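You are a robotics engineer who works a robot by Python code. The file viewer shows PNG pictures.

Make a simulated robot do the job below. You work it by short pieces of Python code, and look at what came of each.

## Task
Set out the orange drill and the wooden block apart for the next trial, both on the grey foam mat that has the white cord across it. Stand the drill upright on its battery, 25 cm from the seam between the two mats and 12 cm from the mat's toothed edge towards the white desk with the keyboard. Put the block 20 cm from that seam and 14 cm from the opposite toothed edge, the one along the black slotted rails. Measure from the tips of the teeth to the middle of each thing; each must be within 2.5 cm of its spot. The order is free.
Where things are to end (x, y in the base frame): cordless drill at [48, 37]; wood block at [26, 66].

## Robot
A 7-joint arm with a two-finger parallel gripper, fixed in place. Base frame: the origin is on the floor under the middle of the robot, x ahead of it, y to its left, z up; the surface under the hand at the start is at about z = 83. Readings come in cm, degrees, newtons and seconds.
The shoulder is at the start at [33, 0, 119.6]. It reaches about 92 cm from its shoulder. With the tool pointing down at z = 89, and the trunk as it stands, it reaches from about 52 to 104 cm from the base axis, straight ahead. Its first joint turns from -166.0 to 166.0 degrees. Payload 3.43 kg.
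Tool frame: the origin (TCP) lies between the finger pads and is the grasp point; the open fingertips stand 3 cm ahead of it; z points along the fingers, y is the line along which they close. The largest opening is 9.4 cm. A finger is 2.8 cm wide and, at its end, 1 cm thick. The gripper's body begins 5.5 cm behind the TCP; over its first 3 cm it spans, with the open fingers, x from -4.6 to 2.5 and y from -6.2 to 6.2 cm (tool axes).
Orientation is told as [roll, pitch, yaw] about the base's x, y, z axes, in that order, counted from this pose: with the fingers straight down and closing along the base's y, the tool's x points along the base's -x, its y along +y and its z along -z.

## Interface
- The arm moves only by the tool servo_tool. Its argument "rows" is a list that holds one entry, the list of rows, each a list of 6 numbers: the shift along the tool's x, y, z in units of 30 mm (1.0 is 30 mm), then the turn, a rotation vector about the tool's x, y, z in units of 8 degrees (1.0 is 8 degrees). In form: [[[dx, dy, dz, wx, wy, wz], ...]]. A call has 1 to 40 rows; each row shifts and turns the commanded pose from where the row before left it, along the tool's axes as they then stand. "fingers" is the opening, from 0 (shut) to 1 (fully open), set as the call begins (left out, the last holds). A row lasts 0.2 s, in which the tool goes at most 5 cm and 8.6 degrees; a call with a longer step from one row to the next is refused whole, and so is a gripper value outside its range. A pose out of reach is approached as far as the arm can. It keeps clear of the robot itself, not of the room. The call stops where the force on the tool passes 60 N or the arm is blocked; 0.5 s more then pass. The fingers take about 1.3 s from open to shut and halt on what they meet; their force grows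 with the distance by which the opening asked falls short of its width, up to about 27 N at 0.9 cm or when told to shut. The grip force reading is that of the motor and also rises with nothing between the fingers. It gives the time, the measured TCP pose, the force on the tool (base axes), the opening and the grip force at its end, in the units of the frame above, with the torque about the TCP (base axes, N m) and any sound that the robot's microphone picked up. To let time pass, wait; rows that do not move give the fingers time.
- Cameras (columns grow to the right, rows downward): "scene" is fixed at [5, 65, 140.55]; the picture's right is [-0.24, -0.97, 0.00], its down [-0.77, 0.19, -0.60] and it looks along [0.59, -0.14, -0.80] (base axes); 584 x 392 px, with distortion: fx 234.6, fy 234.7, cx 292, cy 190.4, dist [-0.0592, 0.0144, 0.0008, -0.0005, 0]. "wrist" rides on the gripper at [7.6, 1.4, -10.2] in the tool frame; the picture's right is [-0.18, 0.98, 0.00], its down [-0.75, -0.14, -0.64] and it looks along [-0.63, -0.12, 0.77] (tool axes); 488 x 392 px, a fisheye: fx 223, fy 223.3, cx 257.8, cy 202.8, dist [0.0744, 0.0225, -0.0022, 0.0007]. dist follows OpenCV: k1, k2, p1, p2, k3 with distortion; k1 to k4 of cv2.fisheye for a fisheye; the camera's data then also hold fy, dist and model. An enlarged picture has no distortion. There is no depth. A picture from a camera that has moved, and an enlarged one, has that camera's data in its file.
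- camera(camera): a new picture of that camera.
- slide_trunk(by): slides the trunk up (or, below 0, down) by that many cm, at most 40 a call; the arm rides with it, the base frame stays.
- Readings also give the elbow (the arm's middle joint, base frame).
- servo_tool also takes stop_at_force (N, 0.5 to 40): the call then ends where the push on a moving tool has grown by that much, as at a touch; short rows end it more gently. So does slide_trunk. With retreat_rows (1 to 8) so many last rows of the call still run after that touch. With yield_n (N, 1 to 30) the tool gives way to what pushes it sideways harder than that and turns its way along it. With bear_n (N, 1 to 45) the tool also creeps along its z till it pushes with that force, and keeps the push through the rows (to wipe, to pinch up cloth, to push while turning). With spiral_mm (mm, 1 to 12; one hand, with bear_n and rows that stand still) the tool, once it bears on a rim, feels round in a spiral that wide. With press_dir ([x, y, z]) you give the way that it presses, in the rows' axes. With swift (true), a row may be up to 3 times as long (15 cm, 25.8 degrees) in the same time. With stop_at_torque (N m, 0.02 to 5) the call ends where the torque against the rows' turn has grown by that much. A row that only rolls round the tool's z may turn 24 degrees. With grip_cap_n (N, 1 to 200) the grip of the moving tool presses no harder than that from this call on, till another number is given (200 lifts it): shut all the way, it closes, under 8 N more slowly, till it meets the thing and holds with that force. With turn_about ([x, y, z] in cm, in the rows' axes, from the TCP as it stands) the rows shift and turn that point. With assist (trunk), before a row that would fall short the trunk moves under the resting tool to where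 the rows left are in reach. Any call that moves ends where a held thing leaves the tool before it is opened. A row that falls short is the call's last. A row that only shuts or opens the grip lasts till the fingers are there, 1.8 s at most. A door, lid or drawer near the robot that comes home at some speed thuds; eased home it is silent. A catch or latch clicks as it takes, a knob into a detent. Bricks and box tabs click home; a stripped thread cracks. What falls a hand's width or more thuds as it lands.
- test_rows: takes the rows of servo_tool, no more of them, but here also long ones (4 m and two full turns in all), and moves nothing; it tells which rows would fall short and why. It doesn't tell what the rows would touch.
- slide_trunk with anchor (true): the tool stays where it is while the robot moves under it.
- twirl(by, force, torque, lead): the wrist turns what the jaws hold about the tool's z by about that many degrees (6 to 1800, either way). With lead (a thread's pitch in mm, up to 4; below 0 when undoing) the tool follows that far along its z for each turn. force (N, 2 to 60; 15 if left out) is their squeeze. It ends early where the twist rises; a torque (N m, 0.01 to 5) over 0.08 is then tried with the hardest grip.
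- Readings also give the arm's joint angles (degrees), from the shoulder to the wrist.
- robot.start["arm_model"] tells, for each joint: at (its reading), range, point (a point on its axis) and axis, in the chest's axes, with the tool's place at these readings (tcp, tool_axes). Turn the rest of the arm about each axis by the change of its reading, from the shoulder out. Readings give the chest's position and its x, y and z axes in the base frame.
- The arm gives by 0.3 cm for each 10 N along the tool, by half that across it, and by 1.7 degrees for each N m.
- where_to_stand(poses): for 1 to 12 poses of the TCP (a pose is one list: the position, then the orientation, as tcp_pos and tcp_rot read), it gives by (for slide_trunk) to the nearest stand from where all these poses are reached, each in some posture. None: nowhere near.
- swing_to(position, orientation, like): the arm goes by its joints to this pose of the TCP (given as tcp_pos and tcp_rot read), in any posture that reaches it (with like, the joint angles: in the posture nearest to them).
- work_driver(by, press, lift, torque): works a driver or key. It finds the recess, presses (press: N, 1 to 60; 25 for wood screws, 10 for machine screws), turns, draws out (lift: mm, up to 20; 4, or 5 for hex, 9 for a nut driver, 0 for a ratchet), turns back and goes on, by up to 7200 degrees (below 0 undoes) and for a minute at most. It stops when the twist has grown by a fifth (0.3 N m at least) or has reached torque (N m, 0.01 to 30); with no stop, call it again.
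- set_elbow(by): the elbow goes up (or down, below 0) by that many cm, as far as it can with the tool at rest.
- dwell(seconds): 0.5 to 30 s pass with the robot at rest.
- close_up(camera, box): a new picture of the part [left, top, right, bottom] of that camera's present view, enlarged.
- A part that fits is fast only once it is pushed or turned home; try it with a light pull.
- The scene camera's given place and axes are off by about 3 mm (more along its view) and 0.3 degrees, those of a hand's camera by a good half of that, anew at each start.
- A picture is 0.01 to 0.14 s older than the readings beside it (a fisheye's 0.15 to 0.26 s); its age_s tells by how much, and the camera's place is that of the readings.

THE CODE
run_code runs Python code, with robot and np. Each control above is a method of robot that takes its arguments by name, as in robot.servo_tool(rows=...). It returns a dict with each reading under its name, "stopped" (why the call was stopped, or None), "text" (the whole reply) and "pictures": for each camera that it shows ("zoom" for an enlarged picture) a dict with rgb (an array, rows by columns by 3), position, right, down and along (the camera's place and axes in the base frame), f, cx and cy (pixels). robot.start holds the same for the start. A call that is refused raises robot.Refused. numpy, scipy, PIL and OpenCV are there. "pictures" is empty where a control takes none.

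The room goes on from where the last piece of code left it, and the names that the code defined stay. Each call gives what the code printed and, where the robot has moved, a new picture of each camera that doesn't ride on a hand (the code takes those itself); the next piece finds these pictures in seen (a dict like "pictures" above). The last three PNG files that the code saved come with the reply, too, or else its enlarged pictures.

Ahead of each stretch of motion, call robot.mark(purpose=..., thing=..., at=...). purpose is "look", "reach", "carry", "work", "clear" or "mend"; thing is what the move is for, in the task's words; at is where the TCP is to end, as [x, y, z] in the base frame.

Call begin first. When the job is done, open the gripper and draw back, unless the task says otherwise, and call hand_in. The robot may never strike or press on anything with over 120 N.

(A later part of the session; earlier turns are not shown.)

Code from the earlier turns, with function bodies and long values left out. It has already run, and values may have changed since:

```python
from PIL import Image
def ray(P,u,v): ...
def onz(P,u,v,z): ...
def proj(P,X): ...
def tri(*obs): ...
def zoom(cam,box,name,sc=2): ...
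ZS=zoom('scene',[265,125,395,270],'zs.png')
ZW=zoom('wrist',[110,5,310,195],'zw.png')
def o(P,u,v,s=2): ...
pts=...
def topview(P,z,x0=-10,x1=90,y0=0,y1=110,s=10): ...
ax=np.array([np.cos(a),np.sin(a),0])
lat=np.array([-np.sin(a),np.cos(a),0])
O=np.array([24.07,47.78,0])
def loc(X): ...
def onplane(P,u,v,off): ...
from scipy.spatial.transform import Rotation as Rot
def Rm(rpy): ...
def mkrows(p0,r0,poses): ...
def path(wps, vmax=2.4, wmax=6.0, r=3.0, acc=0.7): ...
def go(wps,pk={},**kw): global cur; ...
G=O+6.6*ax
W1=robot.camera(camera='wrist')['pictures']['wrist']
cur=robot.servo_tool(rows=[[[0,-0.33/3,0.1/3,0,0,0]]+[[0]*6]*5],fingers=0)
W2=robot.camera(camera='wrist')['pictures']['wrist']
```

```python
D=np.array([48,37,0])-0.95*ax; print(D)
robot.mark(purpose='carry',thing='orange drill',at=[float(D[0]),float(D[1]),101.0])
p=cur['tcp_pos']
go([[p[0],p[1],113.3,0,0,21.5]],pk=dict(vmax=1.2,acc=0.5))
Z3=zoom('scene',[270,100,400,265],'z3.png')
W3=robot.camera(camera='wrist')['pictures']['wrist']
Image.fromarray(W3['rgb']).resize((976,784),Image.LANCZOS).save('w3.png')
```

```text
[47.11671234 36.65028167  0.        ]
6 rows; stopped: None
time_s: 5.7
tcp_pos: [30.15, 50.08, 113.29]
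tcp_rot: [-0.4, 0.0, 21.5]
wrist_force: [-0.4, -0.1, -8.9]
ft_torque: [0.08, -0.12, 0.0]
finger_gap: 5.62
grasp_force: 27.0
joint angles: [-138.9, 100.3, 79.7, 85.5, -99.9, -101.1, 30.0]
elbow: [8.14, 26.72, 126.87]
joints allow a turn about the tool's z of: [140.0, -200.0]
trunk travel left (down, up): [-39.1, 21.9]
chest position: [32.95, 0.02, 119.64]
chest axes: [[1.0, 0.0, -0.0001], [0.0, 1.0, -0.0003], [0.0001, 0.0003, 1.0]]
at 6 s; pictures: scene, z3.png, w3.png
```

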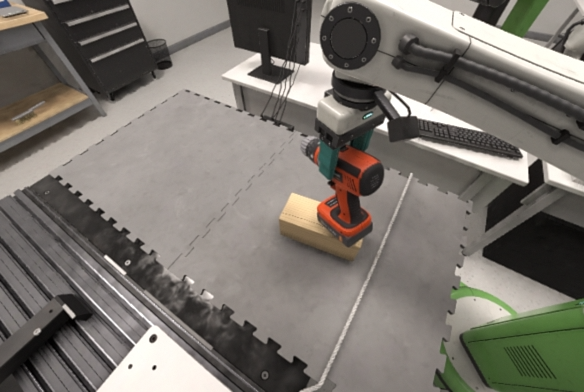

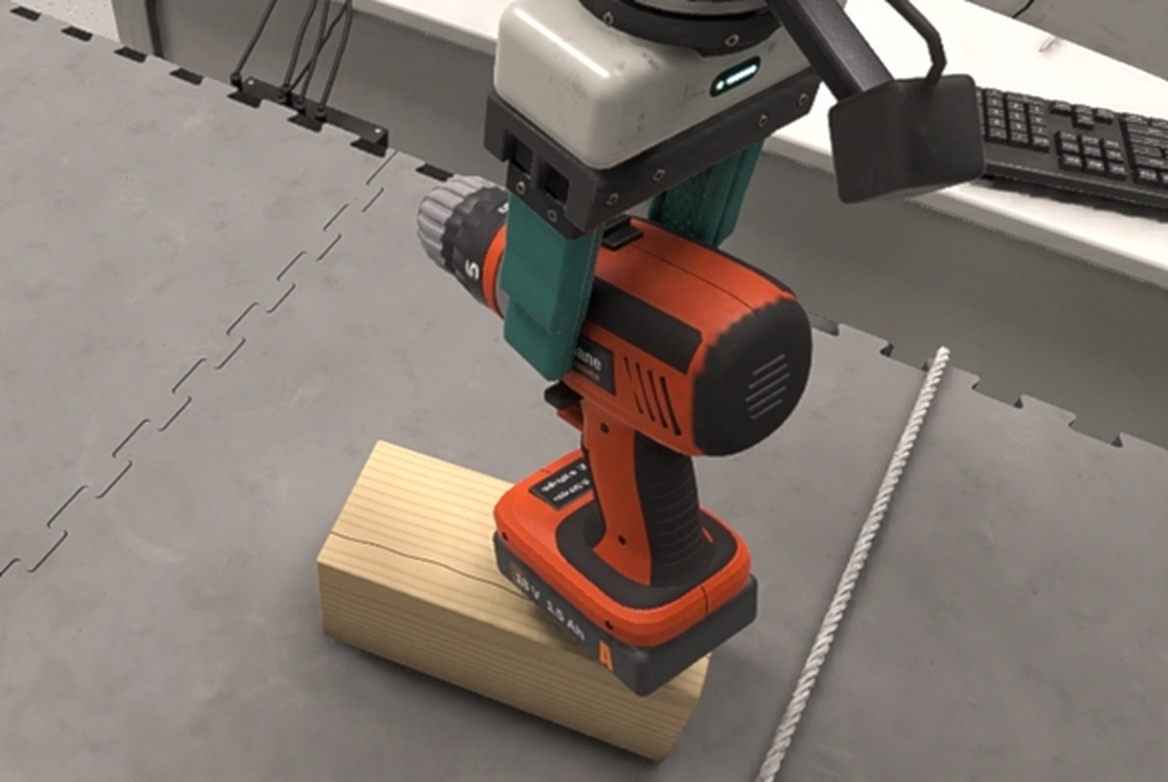

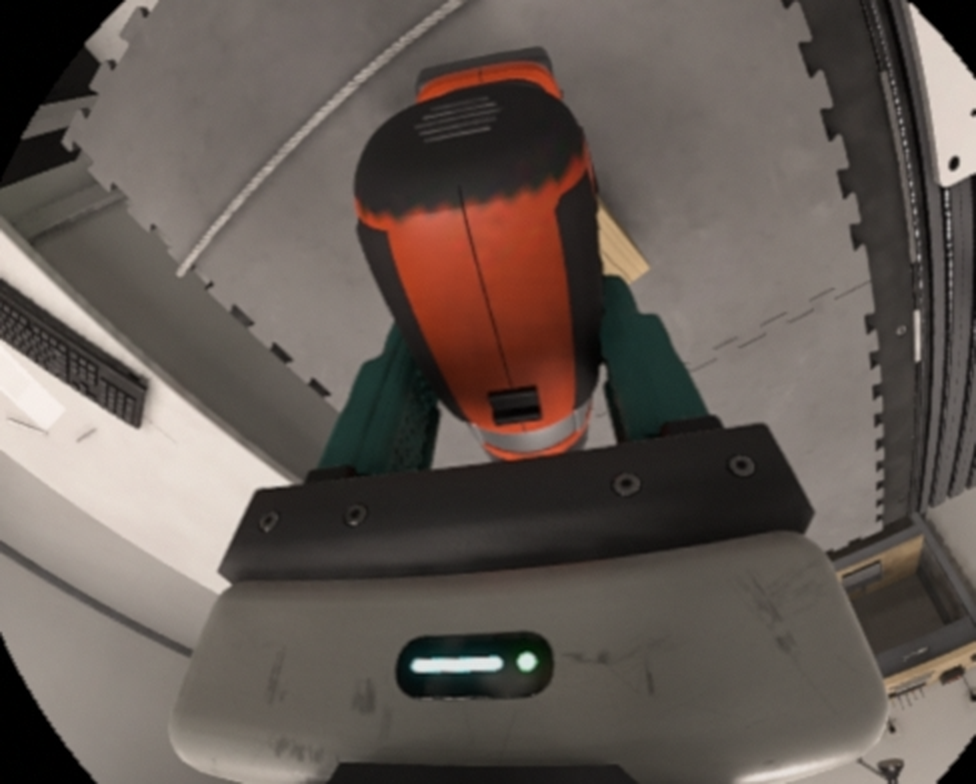

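```python
from scipy.optimize import least_squares
def glob(l): return O+l[0]*ax+l[1]*lat+np.array([0,0,l[2]])
M={k:tri(*v)[0] for k,v in pts.items()}
M['batt rear seam']=onplane(*o(ZS,654,553),0)
M['rear screw']=onplane(*o(ZS,556,559),3.4);M['front screw']=onplane(*o(ZS,454,437),3.4)
M['corner']=onz(*o(ZS,573,619),92.1)
print({k:loc(M[k]) for k in ('rear screw','front screw','corner')})
obs=[('screw',o(Z3,622,540)),('label rear top',o(Z3,613,354)),('seam rear',o(Z3,752,308)),('stripe rear low',o(Z3,690,371)),('batt rear seam',o(Z3,706,614)),('rear screw',o(Z3,609,625)),('front screw',o(Z3,505,537)),('corner',o(Z3,642,696)),('batt label',o(Z3,529,490)),('seam rear',o(W3,463,203)),('switch rearleft',o(W3,538,388))]
C=glob([5.3,0,108.7])
def fit(obs,x0=np.zeros(6)):
    def T(x,X): return Rot.from_rotvec(x[:3]).apply(X-C)+C+x[3:]
    r=least_squares(lambda x:np.concatenate([proj(ob[0],T(x,M[k]))[0]-ob[1:] for k,ob in obs]),x0)
    rv=np.degrees(r.x[:3]);print('rot ax,lat,z',rv@ax,rv@lat,rv[2],'shift',r.x[3:]@ax,r.x[3:]@lat,r.x[5],'res',r.fun.round(1))
    return lambda X:T(r.x,X)
T3=fit(obs)
for l in ([12.7,0,92.1],[1.8,0,92.1],[17.8,0,109]): print(l,loc(T3(glob(l))))
print(loc(cur['tcp_pos']))
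```

```text
{'rear screw': array([ 3.91,  3.4 , 95.49]), 'front screw': array([10.72,  3.4 , 95.98]), 'corner': array([ 2.49,  3.17, 92.1 ])}
rot ax,lat,z -0.2891964013969023 17.772416439524 -0.6275175915727064 shift 0.045290749508345114 -0.09189173644554834 3.2389402756939982 res [-0.2  0.6 -1.4  0.6  1.   5.6 -2.   3.8  0.9  0.2  0.5  1.9  0.3 -0.4
 -0.3  1.1  1.1 -0.4 -3.6  0.5  1.5  8.6]
[12.7, 0, 92.1] [ 7.32 -0.23 93.87]
[1.8, 0, 92.1] [-3.05 -0.11 97.2 ]
[17.8, 0, 109] [ 17.34  -0.24 108.41]
[ 6.5000e+00 -1.0000e-01  1.1329e+02]
at 6 s; pictures: none, as the robot has not moved
```

```python
TD=D+5.3*ax
go([[TD[0],TD[1],115,0,0,21.6],[TD[0],TD[1],104.2,0,0,21.6]],pk=dict(vmax=2.2,acc=0.35,r=7))
Z4=zoom('scene',[300,120,410,230],'z4.png')
W4=robot.camera(camera='wrist')['pictures']['wrist']
Image.fromarray(W4['rgb']).resize((976,784),Image.LANCZOS).save('w4.png')
```

```text
22 rows; stopped: None
time_s: 10.6
tcp_pos: [52.2, 38.64, 104.0]
tcp_rot: [0.2, 0.1, 21.7]
wrist_force: [0.4, 0.0, -9.0]
ft_torque: [0.05, -0.15, -0.02]
finger_gap: 5.62
grasp_force: 27.1
joint angles: [-117.3, 97.1, 88.3, 105.4, -97.0, -89.9, -9.8]
elbow: [19.43, 34.68, 124.25]
joints allow a turn about the tool's z of: [180.0, -160.0]
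trunk travel left (down, up): [-39.1, 21.9]
chest position: [32.96, 0.02, 119.6]
chest axes: [[1.0, 0.0, -0.0002], [0.0, 1.0, -0.0003], [0.0002, 0.0003, 1.0]]
at 11 s; pictures: scene, z4.png, w4.png
```

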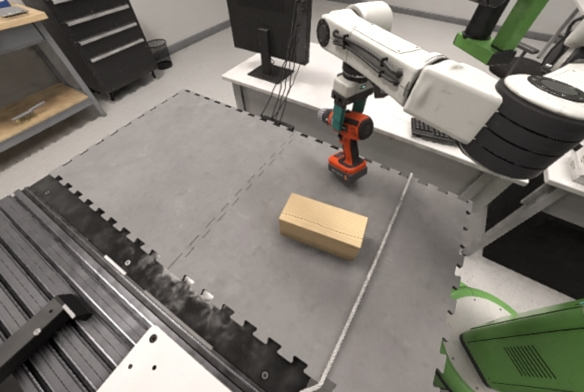

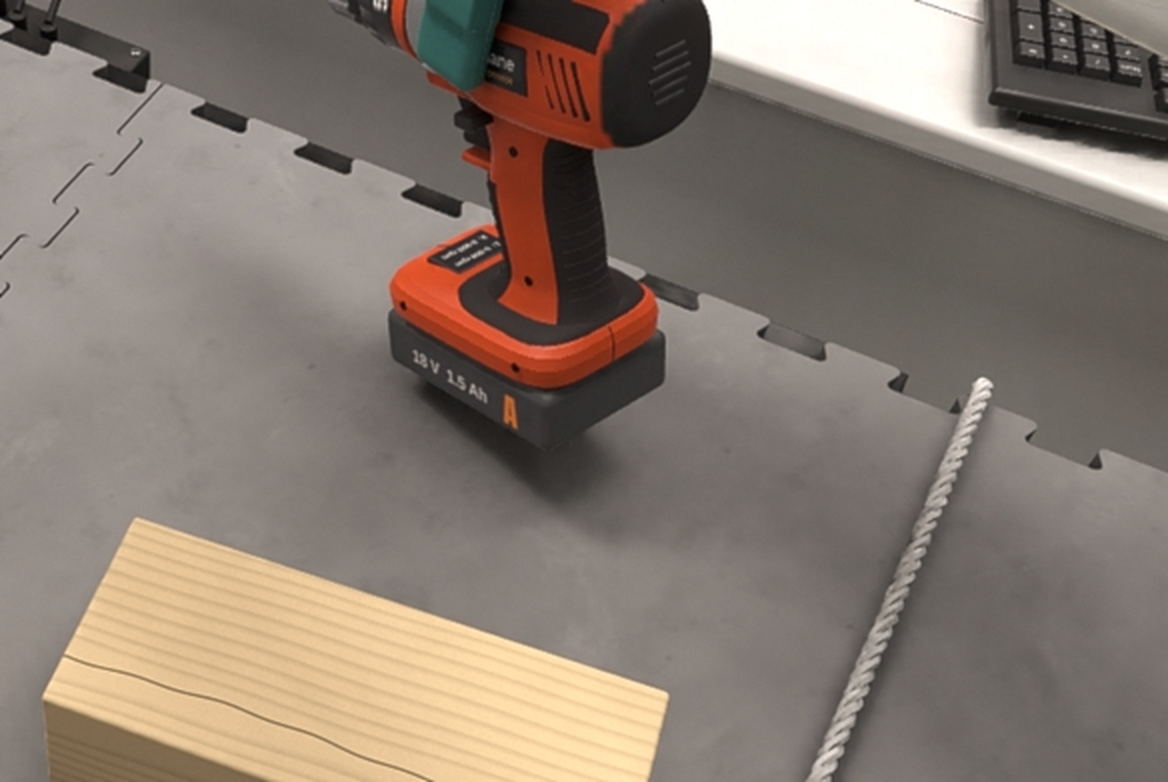

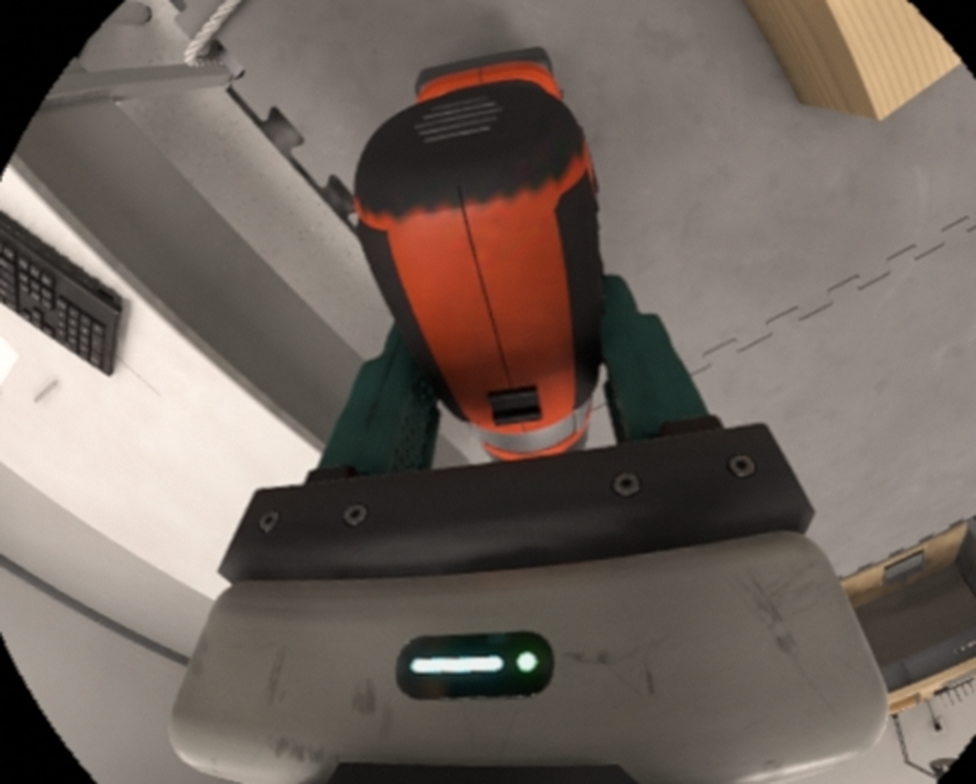

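```python
cur=robot.servo_tool(rows=[[[0,0,0.3/3,0,0,0]]*2+[[0,0,0.13/3,0,0,0]]*16],stop_at_force=2.5)
print(cur['stopped'],cur['text'])
Z5=zoom('scene',[305,100,385,195],'z5.png')
W5=robot.camera(camera='wrist')['pictures']['wrist']
Image.fromarray(W5['rgb']).resize((976,784),Image.LANCZOS).save('w5.png')
```

```text
stopped in row 9: the force on the tool changed by as much as was asked; the commanded pose now lies on the row's line, as far along as the tool got time_s: 13.0
tcp_pos: [52.16, 38.57, 102.83]
tcp_rot: [0.2, 0.2, 21.7]
wrist_force: [-0.3, -0.8, -8.2]
ft_torque: [0.03, -0.1, 0.03]
finger_gap: 5.62
grasp_force: 26.5
joint angles: [-117.1, 96.2, 89.6, 105.4, -95.8, -89.0, -10.0]
elbow: [19.61, 34.47, 123.39]
joints allow a turn about the tool's z of: [180.0, -160.0]
trunk travel left (down, up): [-39.1, 21.9]
chest position: [32.96, 0.02, 119.62]
chest axes: [[1.0, 0.0, -0.0002], [0.0, 1.0, -0.0003], [0.0002, 0.0003, 1.0]]
stopped in row 9: the force on the tool changed by as much as was asked; the commanded pose now lies on the row's line, as far along as the tool got
at 13 s; pictures: scene, z5.png, w5.png
```

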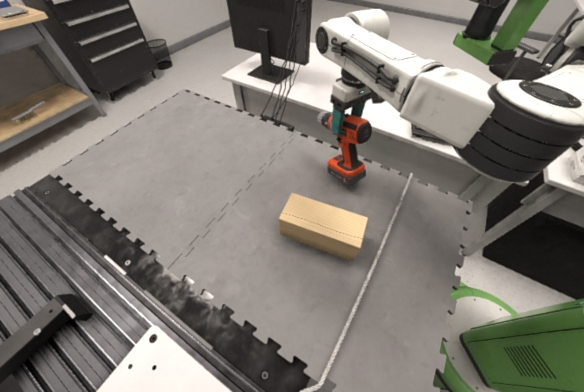

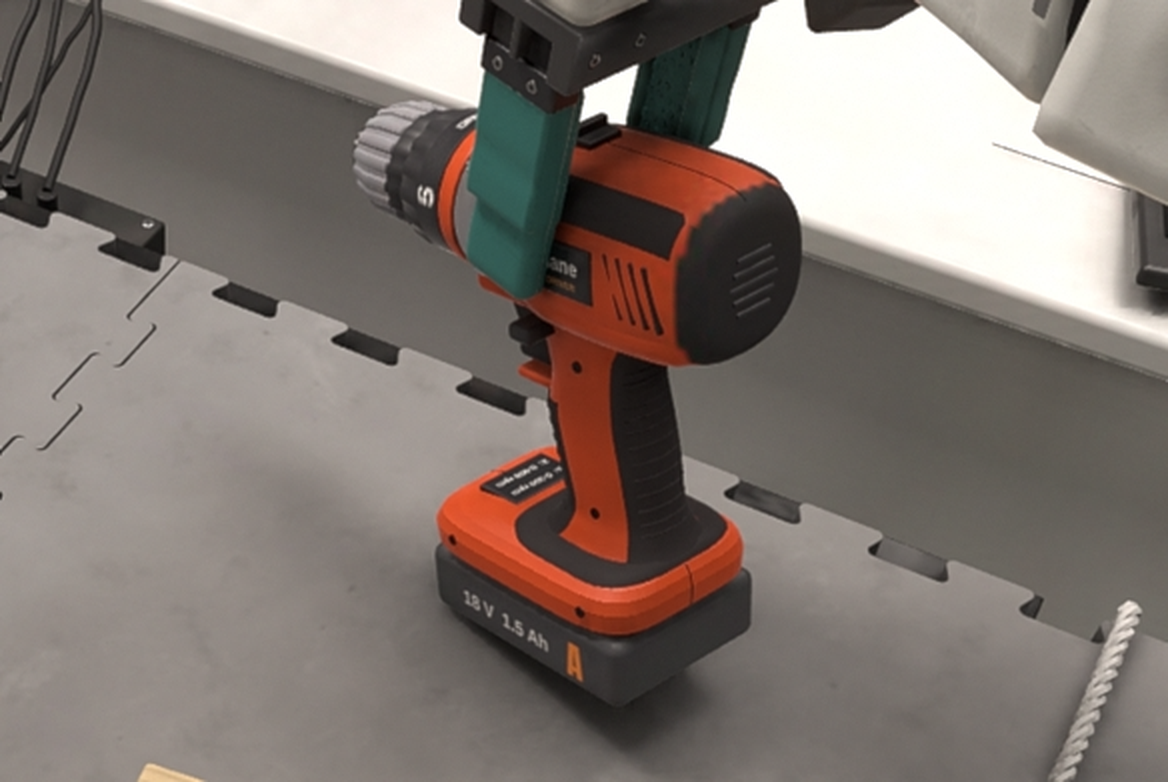

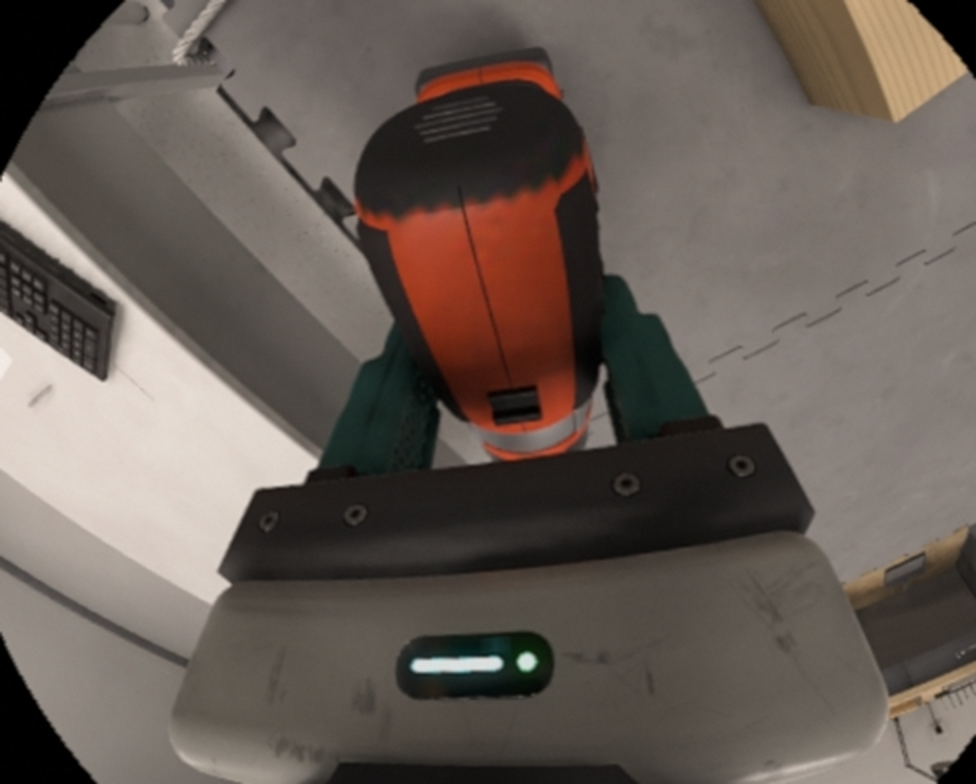

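```python
def rr(t): t=np.radians(t); return -(7.2*np.cos(t)-16.6*np.sin(t))*ax+np.array([0,0,7.2*np.sin(t)+16.6*np.cos(t)])
p=np.array(cur['tcp_pos']);r=cur['tcp_rot']
ths=[18.2,17.2,15.7,14,12.2,10.4,8.6,6.8,5,3.4,2,0.8,0]
P=[(p+rr(t)-rr(18.5)-[0,0,0.2],r) for t in ths]
print(P[-1])
cur=robot.servo_tool(rows=mkrows(p,r,P),stop_at_force=18)
print(cur['stopped'],cur['text'])
Z6=zoom('scene',[305,105,385,200],'z6.png')
W6=robot.camera(camera='wrist')['pictures']['wrist']
Image.fromarray(W6['rgb']).resize((976,784),Image.LANCZOS).save('w6.png')
```

```text
(array([ 46.91668638,  36.49402528, 101.2032338 ]), [0.2, 0.2, 21.7])
None time_s: 16.1
tcp_pos: [47.1, 36.55, 101.32]
tcp_rot: [0.0, -0.1, 21.6]
wrist_force: [4.5, 0.1, 4.1]
ft_torque: [-0.11, -0.17, 0.0]
finger_gap: 5.62
grasp_force: 27.1
joint angles: [-126.0, 95.2, 90.1, 113.6, -94.7, -87.8, -9.2]
elbow: [14.63, 32.1, 122.92]
joints allow a turn about the tool's z of: [180.0, -160.0]
trunk travel left (down, up): [-39.1, 21.9]
chest position: [33.01, -0.1, 119.45]
chest axes: [[1.0, -0.0001, -0.0001], [0.0001, 1.0, -0.0001], [0.0001, 0.0001, 1.0]]
at 16 s; pictures: scene, z6.png, w6.png
```

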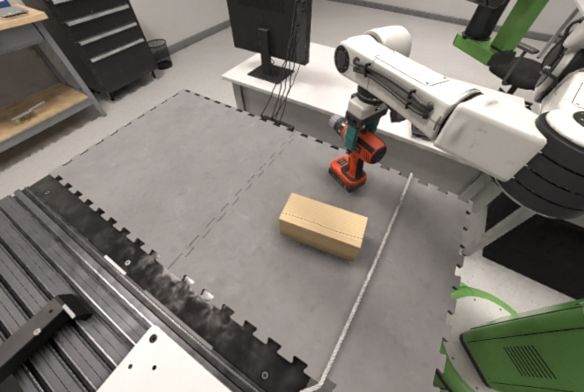

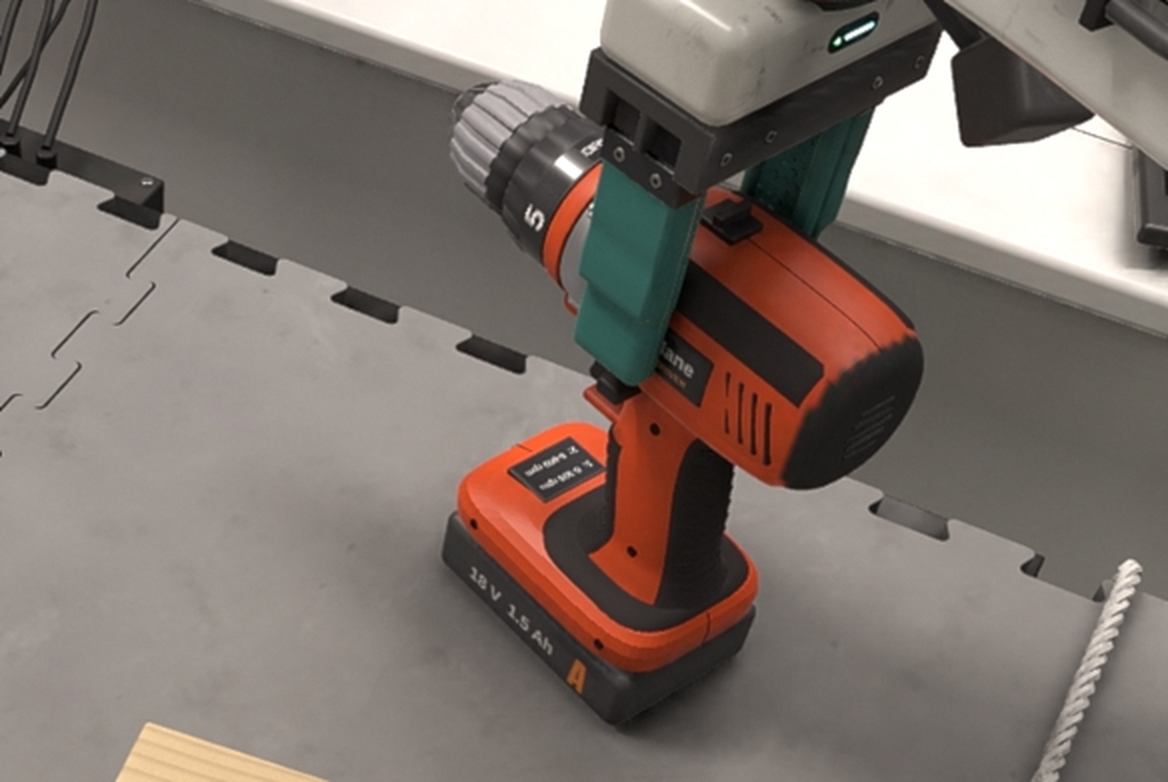

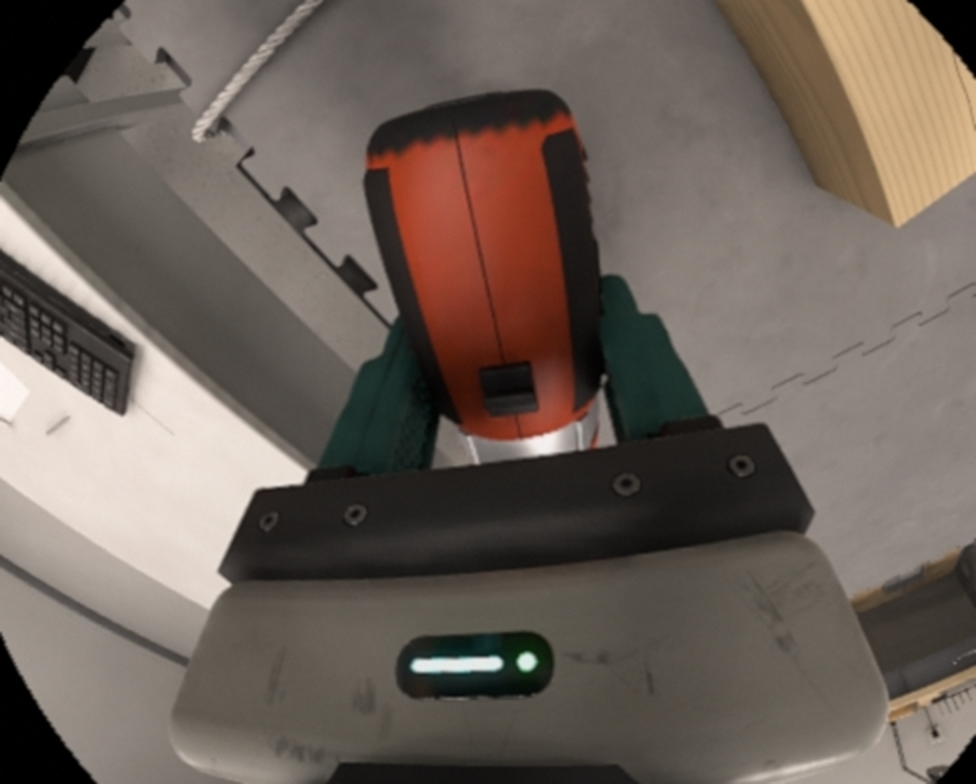

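```python
print(tri(o(ZS,380,366),o(ZW,776,702),o(W6,898,227),o(W5,897,122),o(W4,881,120)))
print(tri(o(ZS,307,499),o(ZW,860,526),o(W2,658,285),o(W3,649,268)))
print(tri(o(ZS,744,659),o(W1,451,59),o(W2,458,58)))
ZB=zoom('scene',[272,188,376,266],'zb.png')
```

```text
(array([40.29, 56.28, 91.26]), [0.27, 0.18, 0.21, 0.02, 0.05])
(array([33.52, 61.15, 91.5 ]), [0.37, 0.11, 0.29, 0.04])
(array([21.89, 45.31, 91.99]), [0.04, 0.07, 0.09])
at 16 s; pictures: zb.png
```

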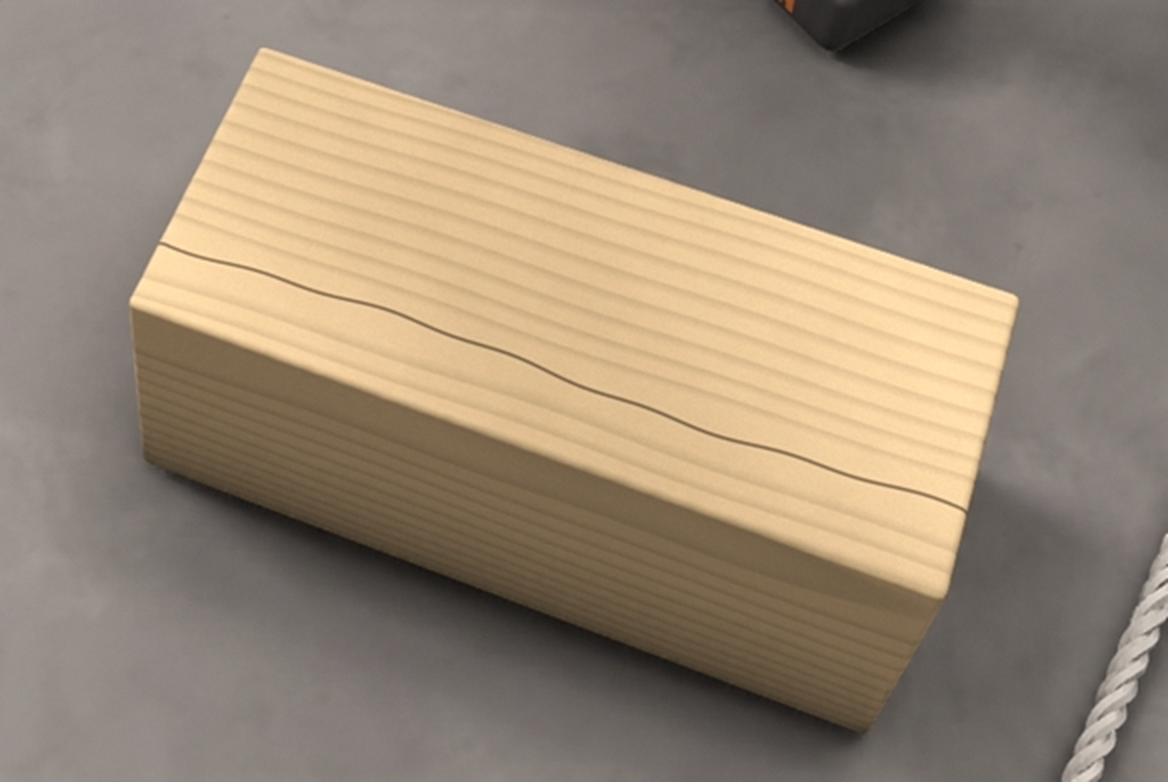

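```python
p=cur['tcp_pos']
robot.mark(purpose='clear',thing='orange drill',at=[p[0],p[1],109.0])
cur=robot.servo_tool(rows=[[[0]*6]],fingers=1); print(cur['text'])
if cur['finger_gap']>9:
    p=cur['tcp_pos']
    go([[p[0],p[1],109.0,0,0,21.6]],pk=dict(vmax=2.6,acc=1.0))
    B=np.array([31.05,50.8])
    robot.mark(purpose='reach',thing='wooden block',at=[B[0],B[1],89.0])
    go([[38,44.7,110,0,0,40],[B[0],B[1],104,0,0,53.8],[B[0],B[1],96.5,0,0,53.8]],pk=dict(vmax=3.0,acc=0.7,r=5))
    W7=robot.camera(camera='wrist')['pictures']['wrist']
    Image.fromarray(W7['rgb']).resize((1464,1176),Image.LANCZOS).save('w7.png')
    Z7=zoom('scene',[265,150,385,270],'z7.png')
```

```text
time_s: 18.1
tcp_pos: [47.1, 36.62, 101.22]
tcp_rot: [0.0, 0.0, 21.6]
wrist_force: [0.0, -0.4, 0.4]
mean force: [0.98, 0.1, -1.03]
ft_torque: [0.02, 0.01, 0.02]
finger_gap: 9.39
grasp_force: 0.0
joint angles: [-125.8, 95.1, 90.1, 113.4, -94.6, -87.9, -9.2]
elbow: [14.53, 32.38, 122.9]
joints allow a turn about the tool's z of: [180.0, -160.0]
trunk travel left (down, up): [-39.0, 22.0]
chest position: [33.0, -0.1, 119.45]
chest axes: [[1.0, 0.0, -0.0001], [0.0, 1.0, -0.0002], [0.0001, 0.0002, 1.0]]
6 rows; stopped: None
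time_s: 19.6
tcp_pos: [47.02, 36.48, 108.96]
tcp_rot: [0.0, 0.0, 21.6]
wrist_force: [-0.1, 0.3, 0.3]
ft_torque: [0.01, 0.0, 0.04]
finger_gap: 9.39
grasp_force: 0.1
joint angles: [-126.5, 100.8, 82.5, 111.9, -102.8, -92.8, -8.0]
elbow: [14.3, 31.57, 126.93]
joints allow a turn about the tool's z of: [180.0, -170.0]
trunk travel left (down, up): [-39.0, 22.0]
chest position: [33.12, -0.04, 119.49]
chest axes: [[1.0, 0.0, -0.0001], [0.0, 1.0, -0.0002], [0.0001, 0.0002, 1.0]]
15 rows; stopped: None
time_s: 23.0
tcp_pos: [30.81, 50.81, 96.43]
tcp_rot: [0.1, 0.0, 53.7]
wrist_force: [0.8, 0.2, 0.2]
ft_torque: [0.0, 0.0, 0.01]
finger_gap: 9.39
grasp_force: 0.1
joint angles: [-138.6, 90.4, 94.4, 88.7, -90.5, -85.7, -3.9]
elbow: [7.56, 27.26, 119.32]
joints allow a turn about the tool's z of: [170.0, -160.0]
trunk travel left (down, up): [-39.0, 22.0]
chest position: [33.0, 0.04, 119.39]
chest axes: [[1.0, 0.0, 0.0], [0.0, 1.0, -0.0002], [0.0, 0.0002, 1.0]]
at 23 s; pictures: scene, w7.png, z7.png
```

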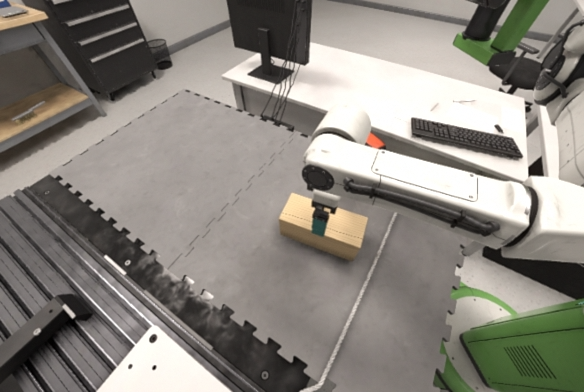

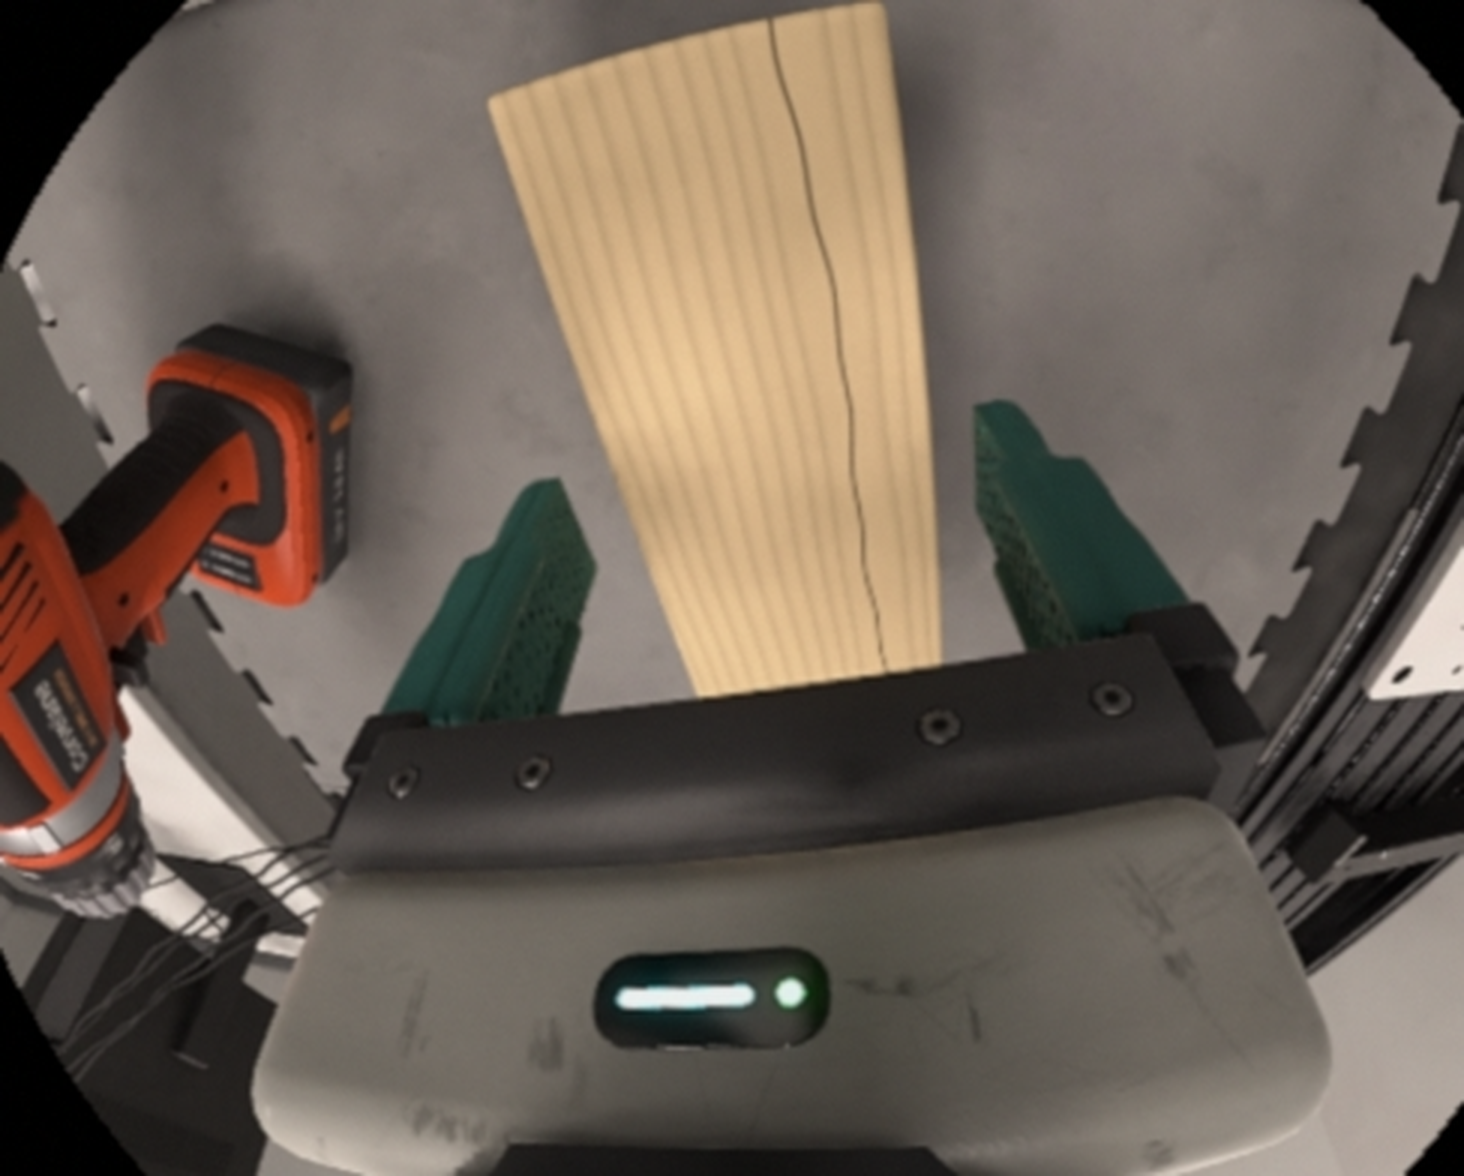

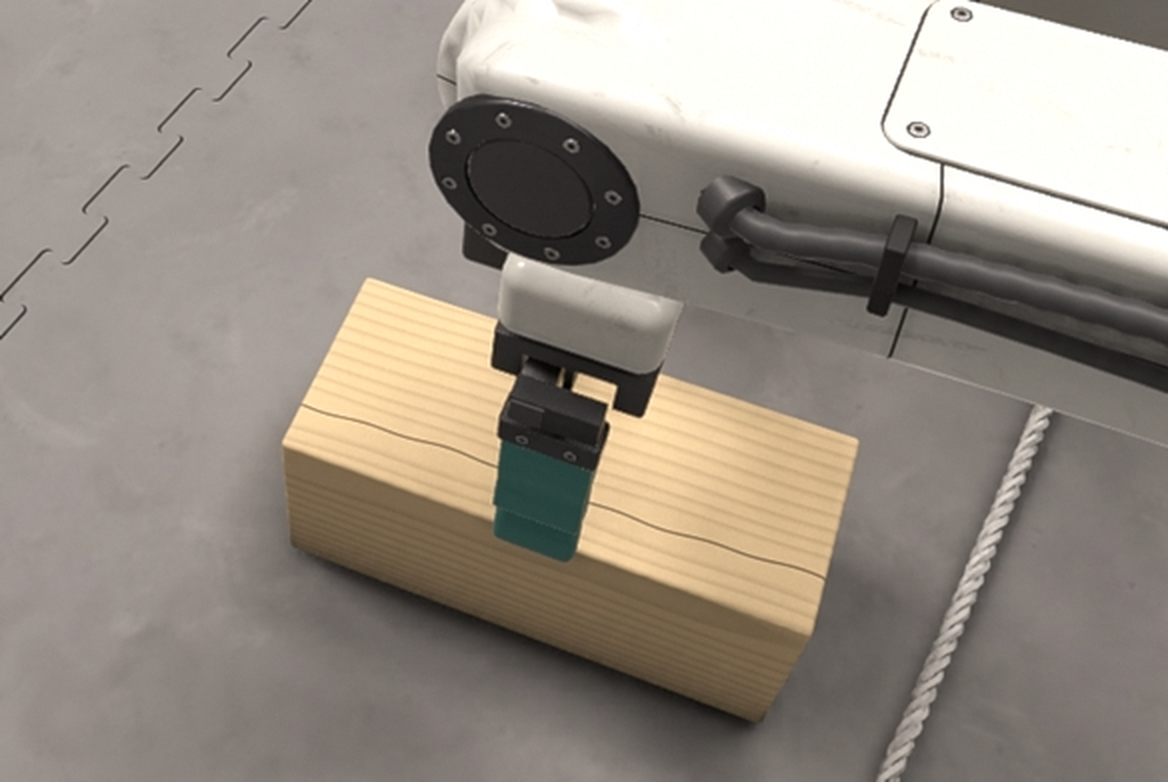

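```python
Rt=Rm(cur['tcp_rot']);pt=np.array(cur['tcp_pos'])
tl=lambda X:(Rt.T@(X-pt)).round(2)
print(tri(o(ZB,1020,297),o(W7,487,101,3)),tri(o(ZB,944,600),o(W7,884,1,3)))
for z in (91.5,91.9):
  print(z)
  for q in [(487,101),(600,425),(699,695),(884,3),(927,350),(942,660)]: print(q,tl(onz(*o(W7,*q,3),z)))
for q in [(558,480),(596,567),(975,406),(977,505)]: print('finger',tl(onz(*o(W7,*q,3),pt[2]-3)))
c=np.array([onz(*o(ZB,*q),91.7) for q in [(260,46),(130,302),(944,600),(1020,297)]]);print(c,tl(c.mean(0)))
```

```text
(array([28.36, 40.85, 92.51]), [0.14, 0.14]) (array([22.01, 45.28, 91.51]), [0.08, 0.08])
91.5
(487, 101) [ 9.47 -4.29  4.92]
(600, 425) [ 1.74 -4.13  4.92]
(699, 695) [-8.04 -4.11  4.92]
(884, 3) [9.54 3.81 4.94]
(927, 350) [2.17 3.92 4.94]
(942, 660) [-7.92  3.92  4.94]
91.9
(487, 101) [ 9.42 -4.14  4.52]
(600, 425) [ 1.89 -3.99  4.52]
(699, 695) [-7.63 -3.97  4.52]
(884, 3) [9.49 3.74 4.54]
(927, 350) [2.32 3.85 4.54]
(942, 660) [-7.52  3.85  4.54]
finger [ 1.4  -4.84  2.99]
finger [-1.12 -4.79  2.99]
finger [1.48 4.54 3.01]
finger [-1.03  4.54  3.01]
[[40.41328102 56.43134821 91.7       ]
 [33.64787809 61.31177339 91.7       ]
 [21.90124035 45.29138062 91.7       ]
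 [28.68347026 40.32667564 91.7       ]] [-0.23 -0.27  4.73]
at 23 s; pictures: none, as the robot has not moved
```

```python
g=pt+Rt@np.array([-0.25,-0.05,0]);g[2]=88.8
go([[g[0],g[1],g[2],0,0,53.8]],pk=dict(vmax=0.6,acc=0.5),stop_at_force=8)
if cur['stopped'] is None:
    cur=robot.servo_tool(rows=[[[0]*6]],fingers=0); print(cur['text'])
W8=robot.camera(camera='wrist')['pictures']['wrist']
Image.fromarray(W8['rgb']).resize((976,784),Image.LANCZOS).save('w8.png')
```

```text
14 rows; stopped: None
time_s: 26.7
tcp_pos: [31.08, 50.99, 89.0]
tcp_rot: [0.0, 0.1, 54.3]
wrist_force: [-0.7, 0.8, -0.8]
ft_torque: [0.02, -0.01, -0.02]
finger_gap: 9.39
grasp_force: 0.0
joint angles: [-137.3, 84.2, 99.1, 85.7, -84.8, -80.6, -3.7]
elbow: [8.43, 27.85, 115.21]
joints allow a turn about the tool's z of: [170.0, -170.0]
trunk travel left (down, up): [-39.0, 22.0]
chest position: [33.01, 0.04, 119.43]
chest axes: [[1.0, 0.0, 0.0], [0.0, 1.0, -0.0002], [0.0, 0.0002, 1.0]]
time_s: 27.9
tcp_pos: [31.13, 50.98, 89.04]
tcp_rot: [-0.1, 0.1, 54.3]
wrist_force: [2.5, -0.5, 1.6]
mean force: [1.06, -0.35, 0.7]
ft_torque: [0.03, 0.03, 0.08]
finger_gap: 8.94
grasp_force: 27.0
joint angles: [-137.3, 84.1, 99.0, 85.7, -84.8, -80.7, -3.6]
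elbow: [8.34, 28.0, 115.06]
joints allow a turn about the tool's z of: [170.0, -170.0]
trunk travel left (down, up): [-39.0, 22.0]
chest position: [33.01, 0.03, 119.43]
chest axes: [[1.0, -0.0001, -0.0001], [0.0001, 1.0, -0.0001], [0.0001, 0.0001, 1.0]]
at 28 s; pictures: scene, w8.png
```

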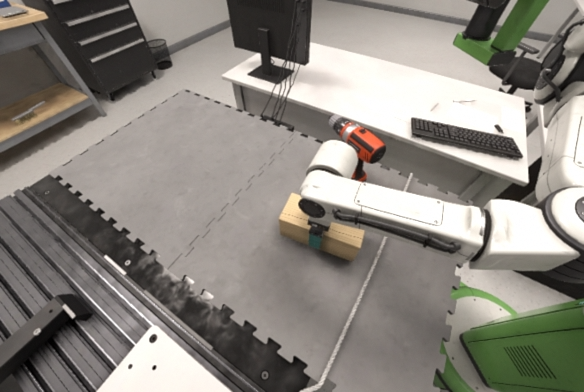

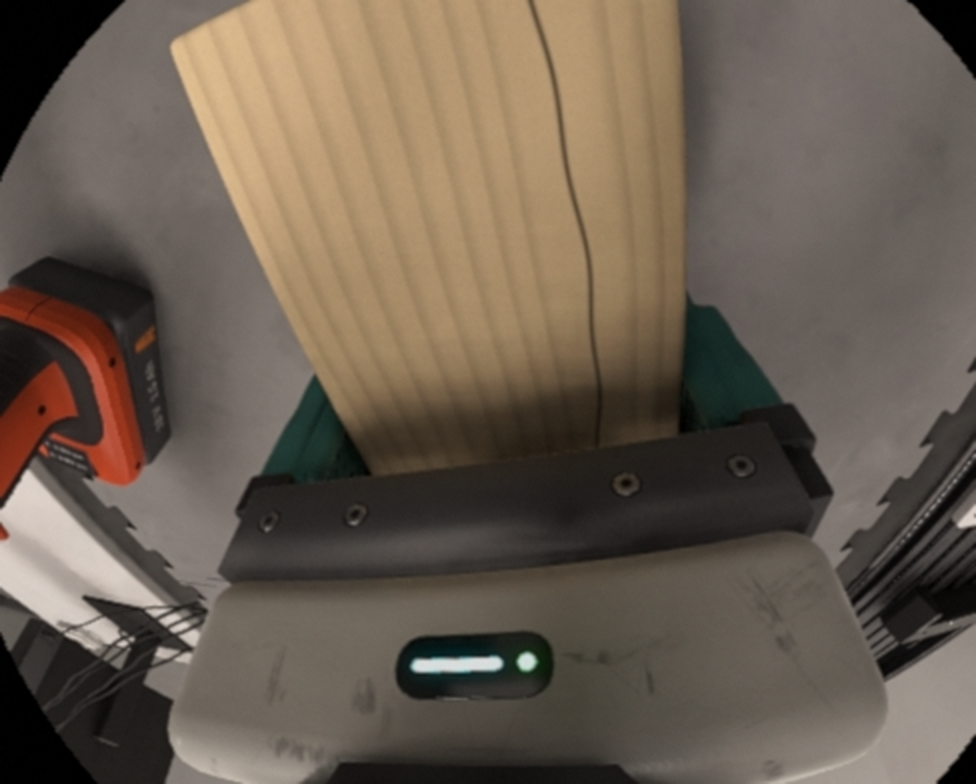

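```python
print(onz(*o(W6,820,186),83.2),onz(*o(W6,898,227),91.7),onz(*o(ZB,145,460),83.2),onz(*o(ZB,866,734),83.2))
Rt=Rm(cur['tcp_rot']);pt=np.array(cur['tcp_pos'])
print(tri(o(W7,487,101,3),o(W8,170,45)))
for q in [(170,45),(317,378),(371,473),(678,5),(686,300),(679,430)]: print(q,tl(onz(*o(W8,*q),91.7)))
Z8=zoom('scene',[272,188,376,266],'z8.png')
Z8w=zoom('wrist',[110,100,410,260],'z8w.png')
```

```text
[40.14693278 56.0348619  83.2       ] [40.1775735  55.56993348 91.7       ] [33.70038799 61.27746826 83.2       ] [21.99316074 45.22561631 83.2       ]
(array([28.71, 40.47, 91.01]), [0.06, 0.06])
(170, 45) [ 9.79 -3.67 -2.64]
(317, 378) [ 3.07 -3.74 -2.65]
(371, 473) [ 0.02 -3.74 -2.65]
(678, 5) [ 8.35  3.96 -2.65]
(686, 300) [ 3.45  3.93 -2.66]
(679, 430) [ 0.08  3.92 -2.67]
at 28 s; pictures: z8.png, z8w.png
```

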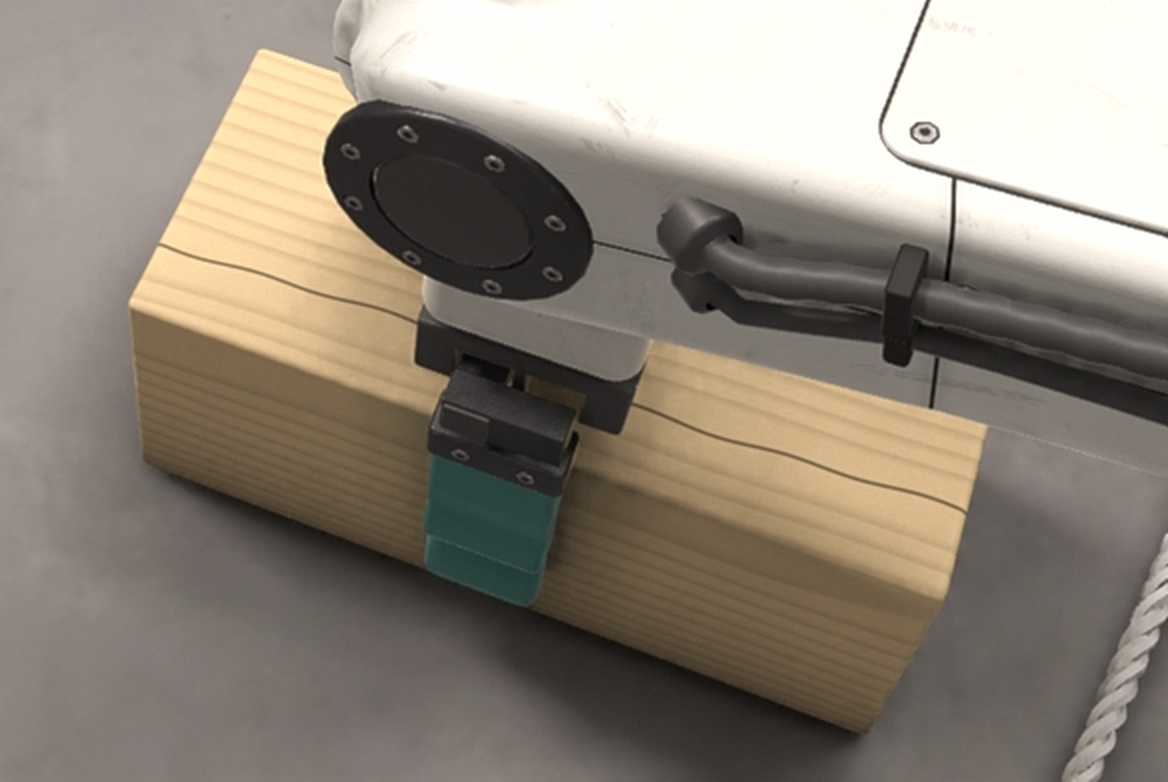

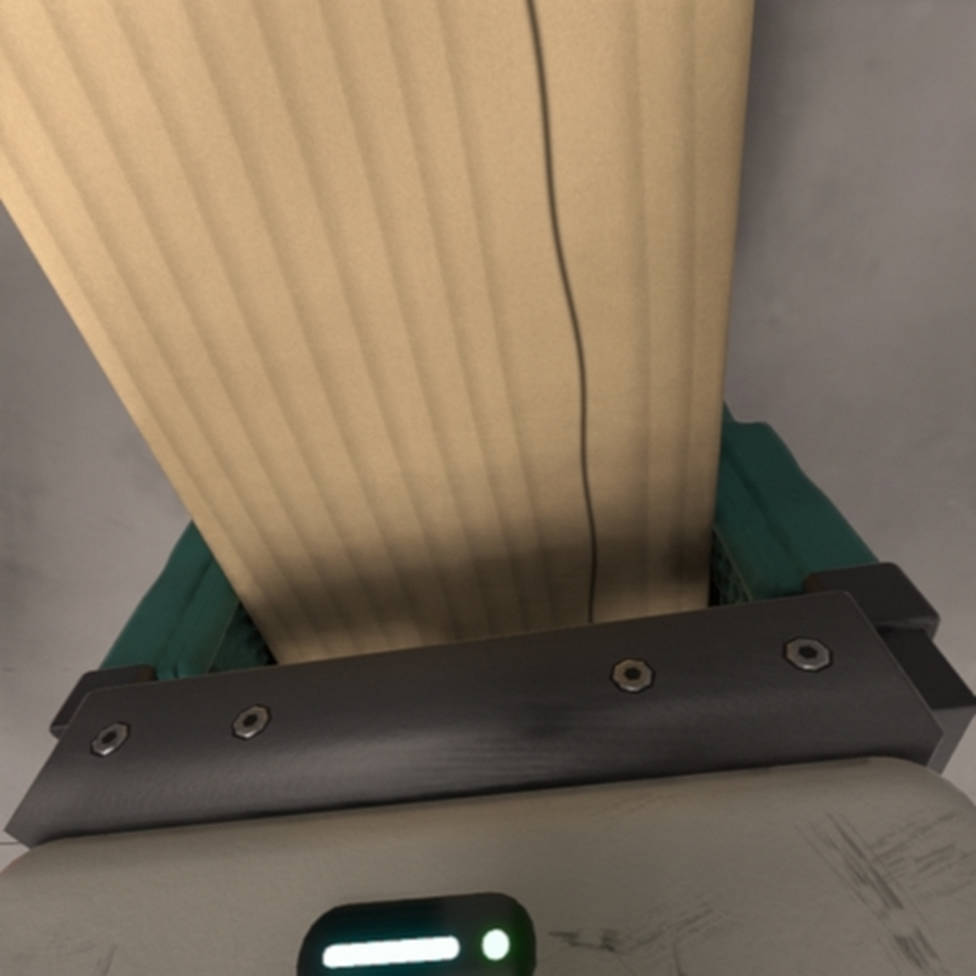

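```python
r=robot.camera(camera='wrist');print(r['text'],[k for k in r])
W9=r['pictures']['wrist']
print(np.abs(W9['rgb'].astype(float)-W8['rgb']).mean())
for P,q,s in [(W1,(724,306),2),(W2,(658,314),2),(W8,(715,307),2),(Z8w,(768,423),2)]:
    oo,d=ray(*o(P,*q,s));c=np.array([d@P['right'],d@P['down'],d@P['along']]);print(c/c[2])
Image.fromarray(W9['rgb']).resize((976,784),Image.LANCZOS).save('w9.png')
```

```text
taken ['stopped', 'text', 'taken', 'pictures']
10.457317455670793
[ 0.50037154 -0.24052506  1.        ]
[ 0.3303644  -0.21415941  1.        ]
[ 0.47626839 -0.23689752  1.        ]
[ 0.47857437 -0.23713799  1.        ]
at 28 s; pictures: w9.png
```

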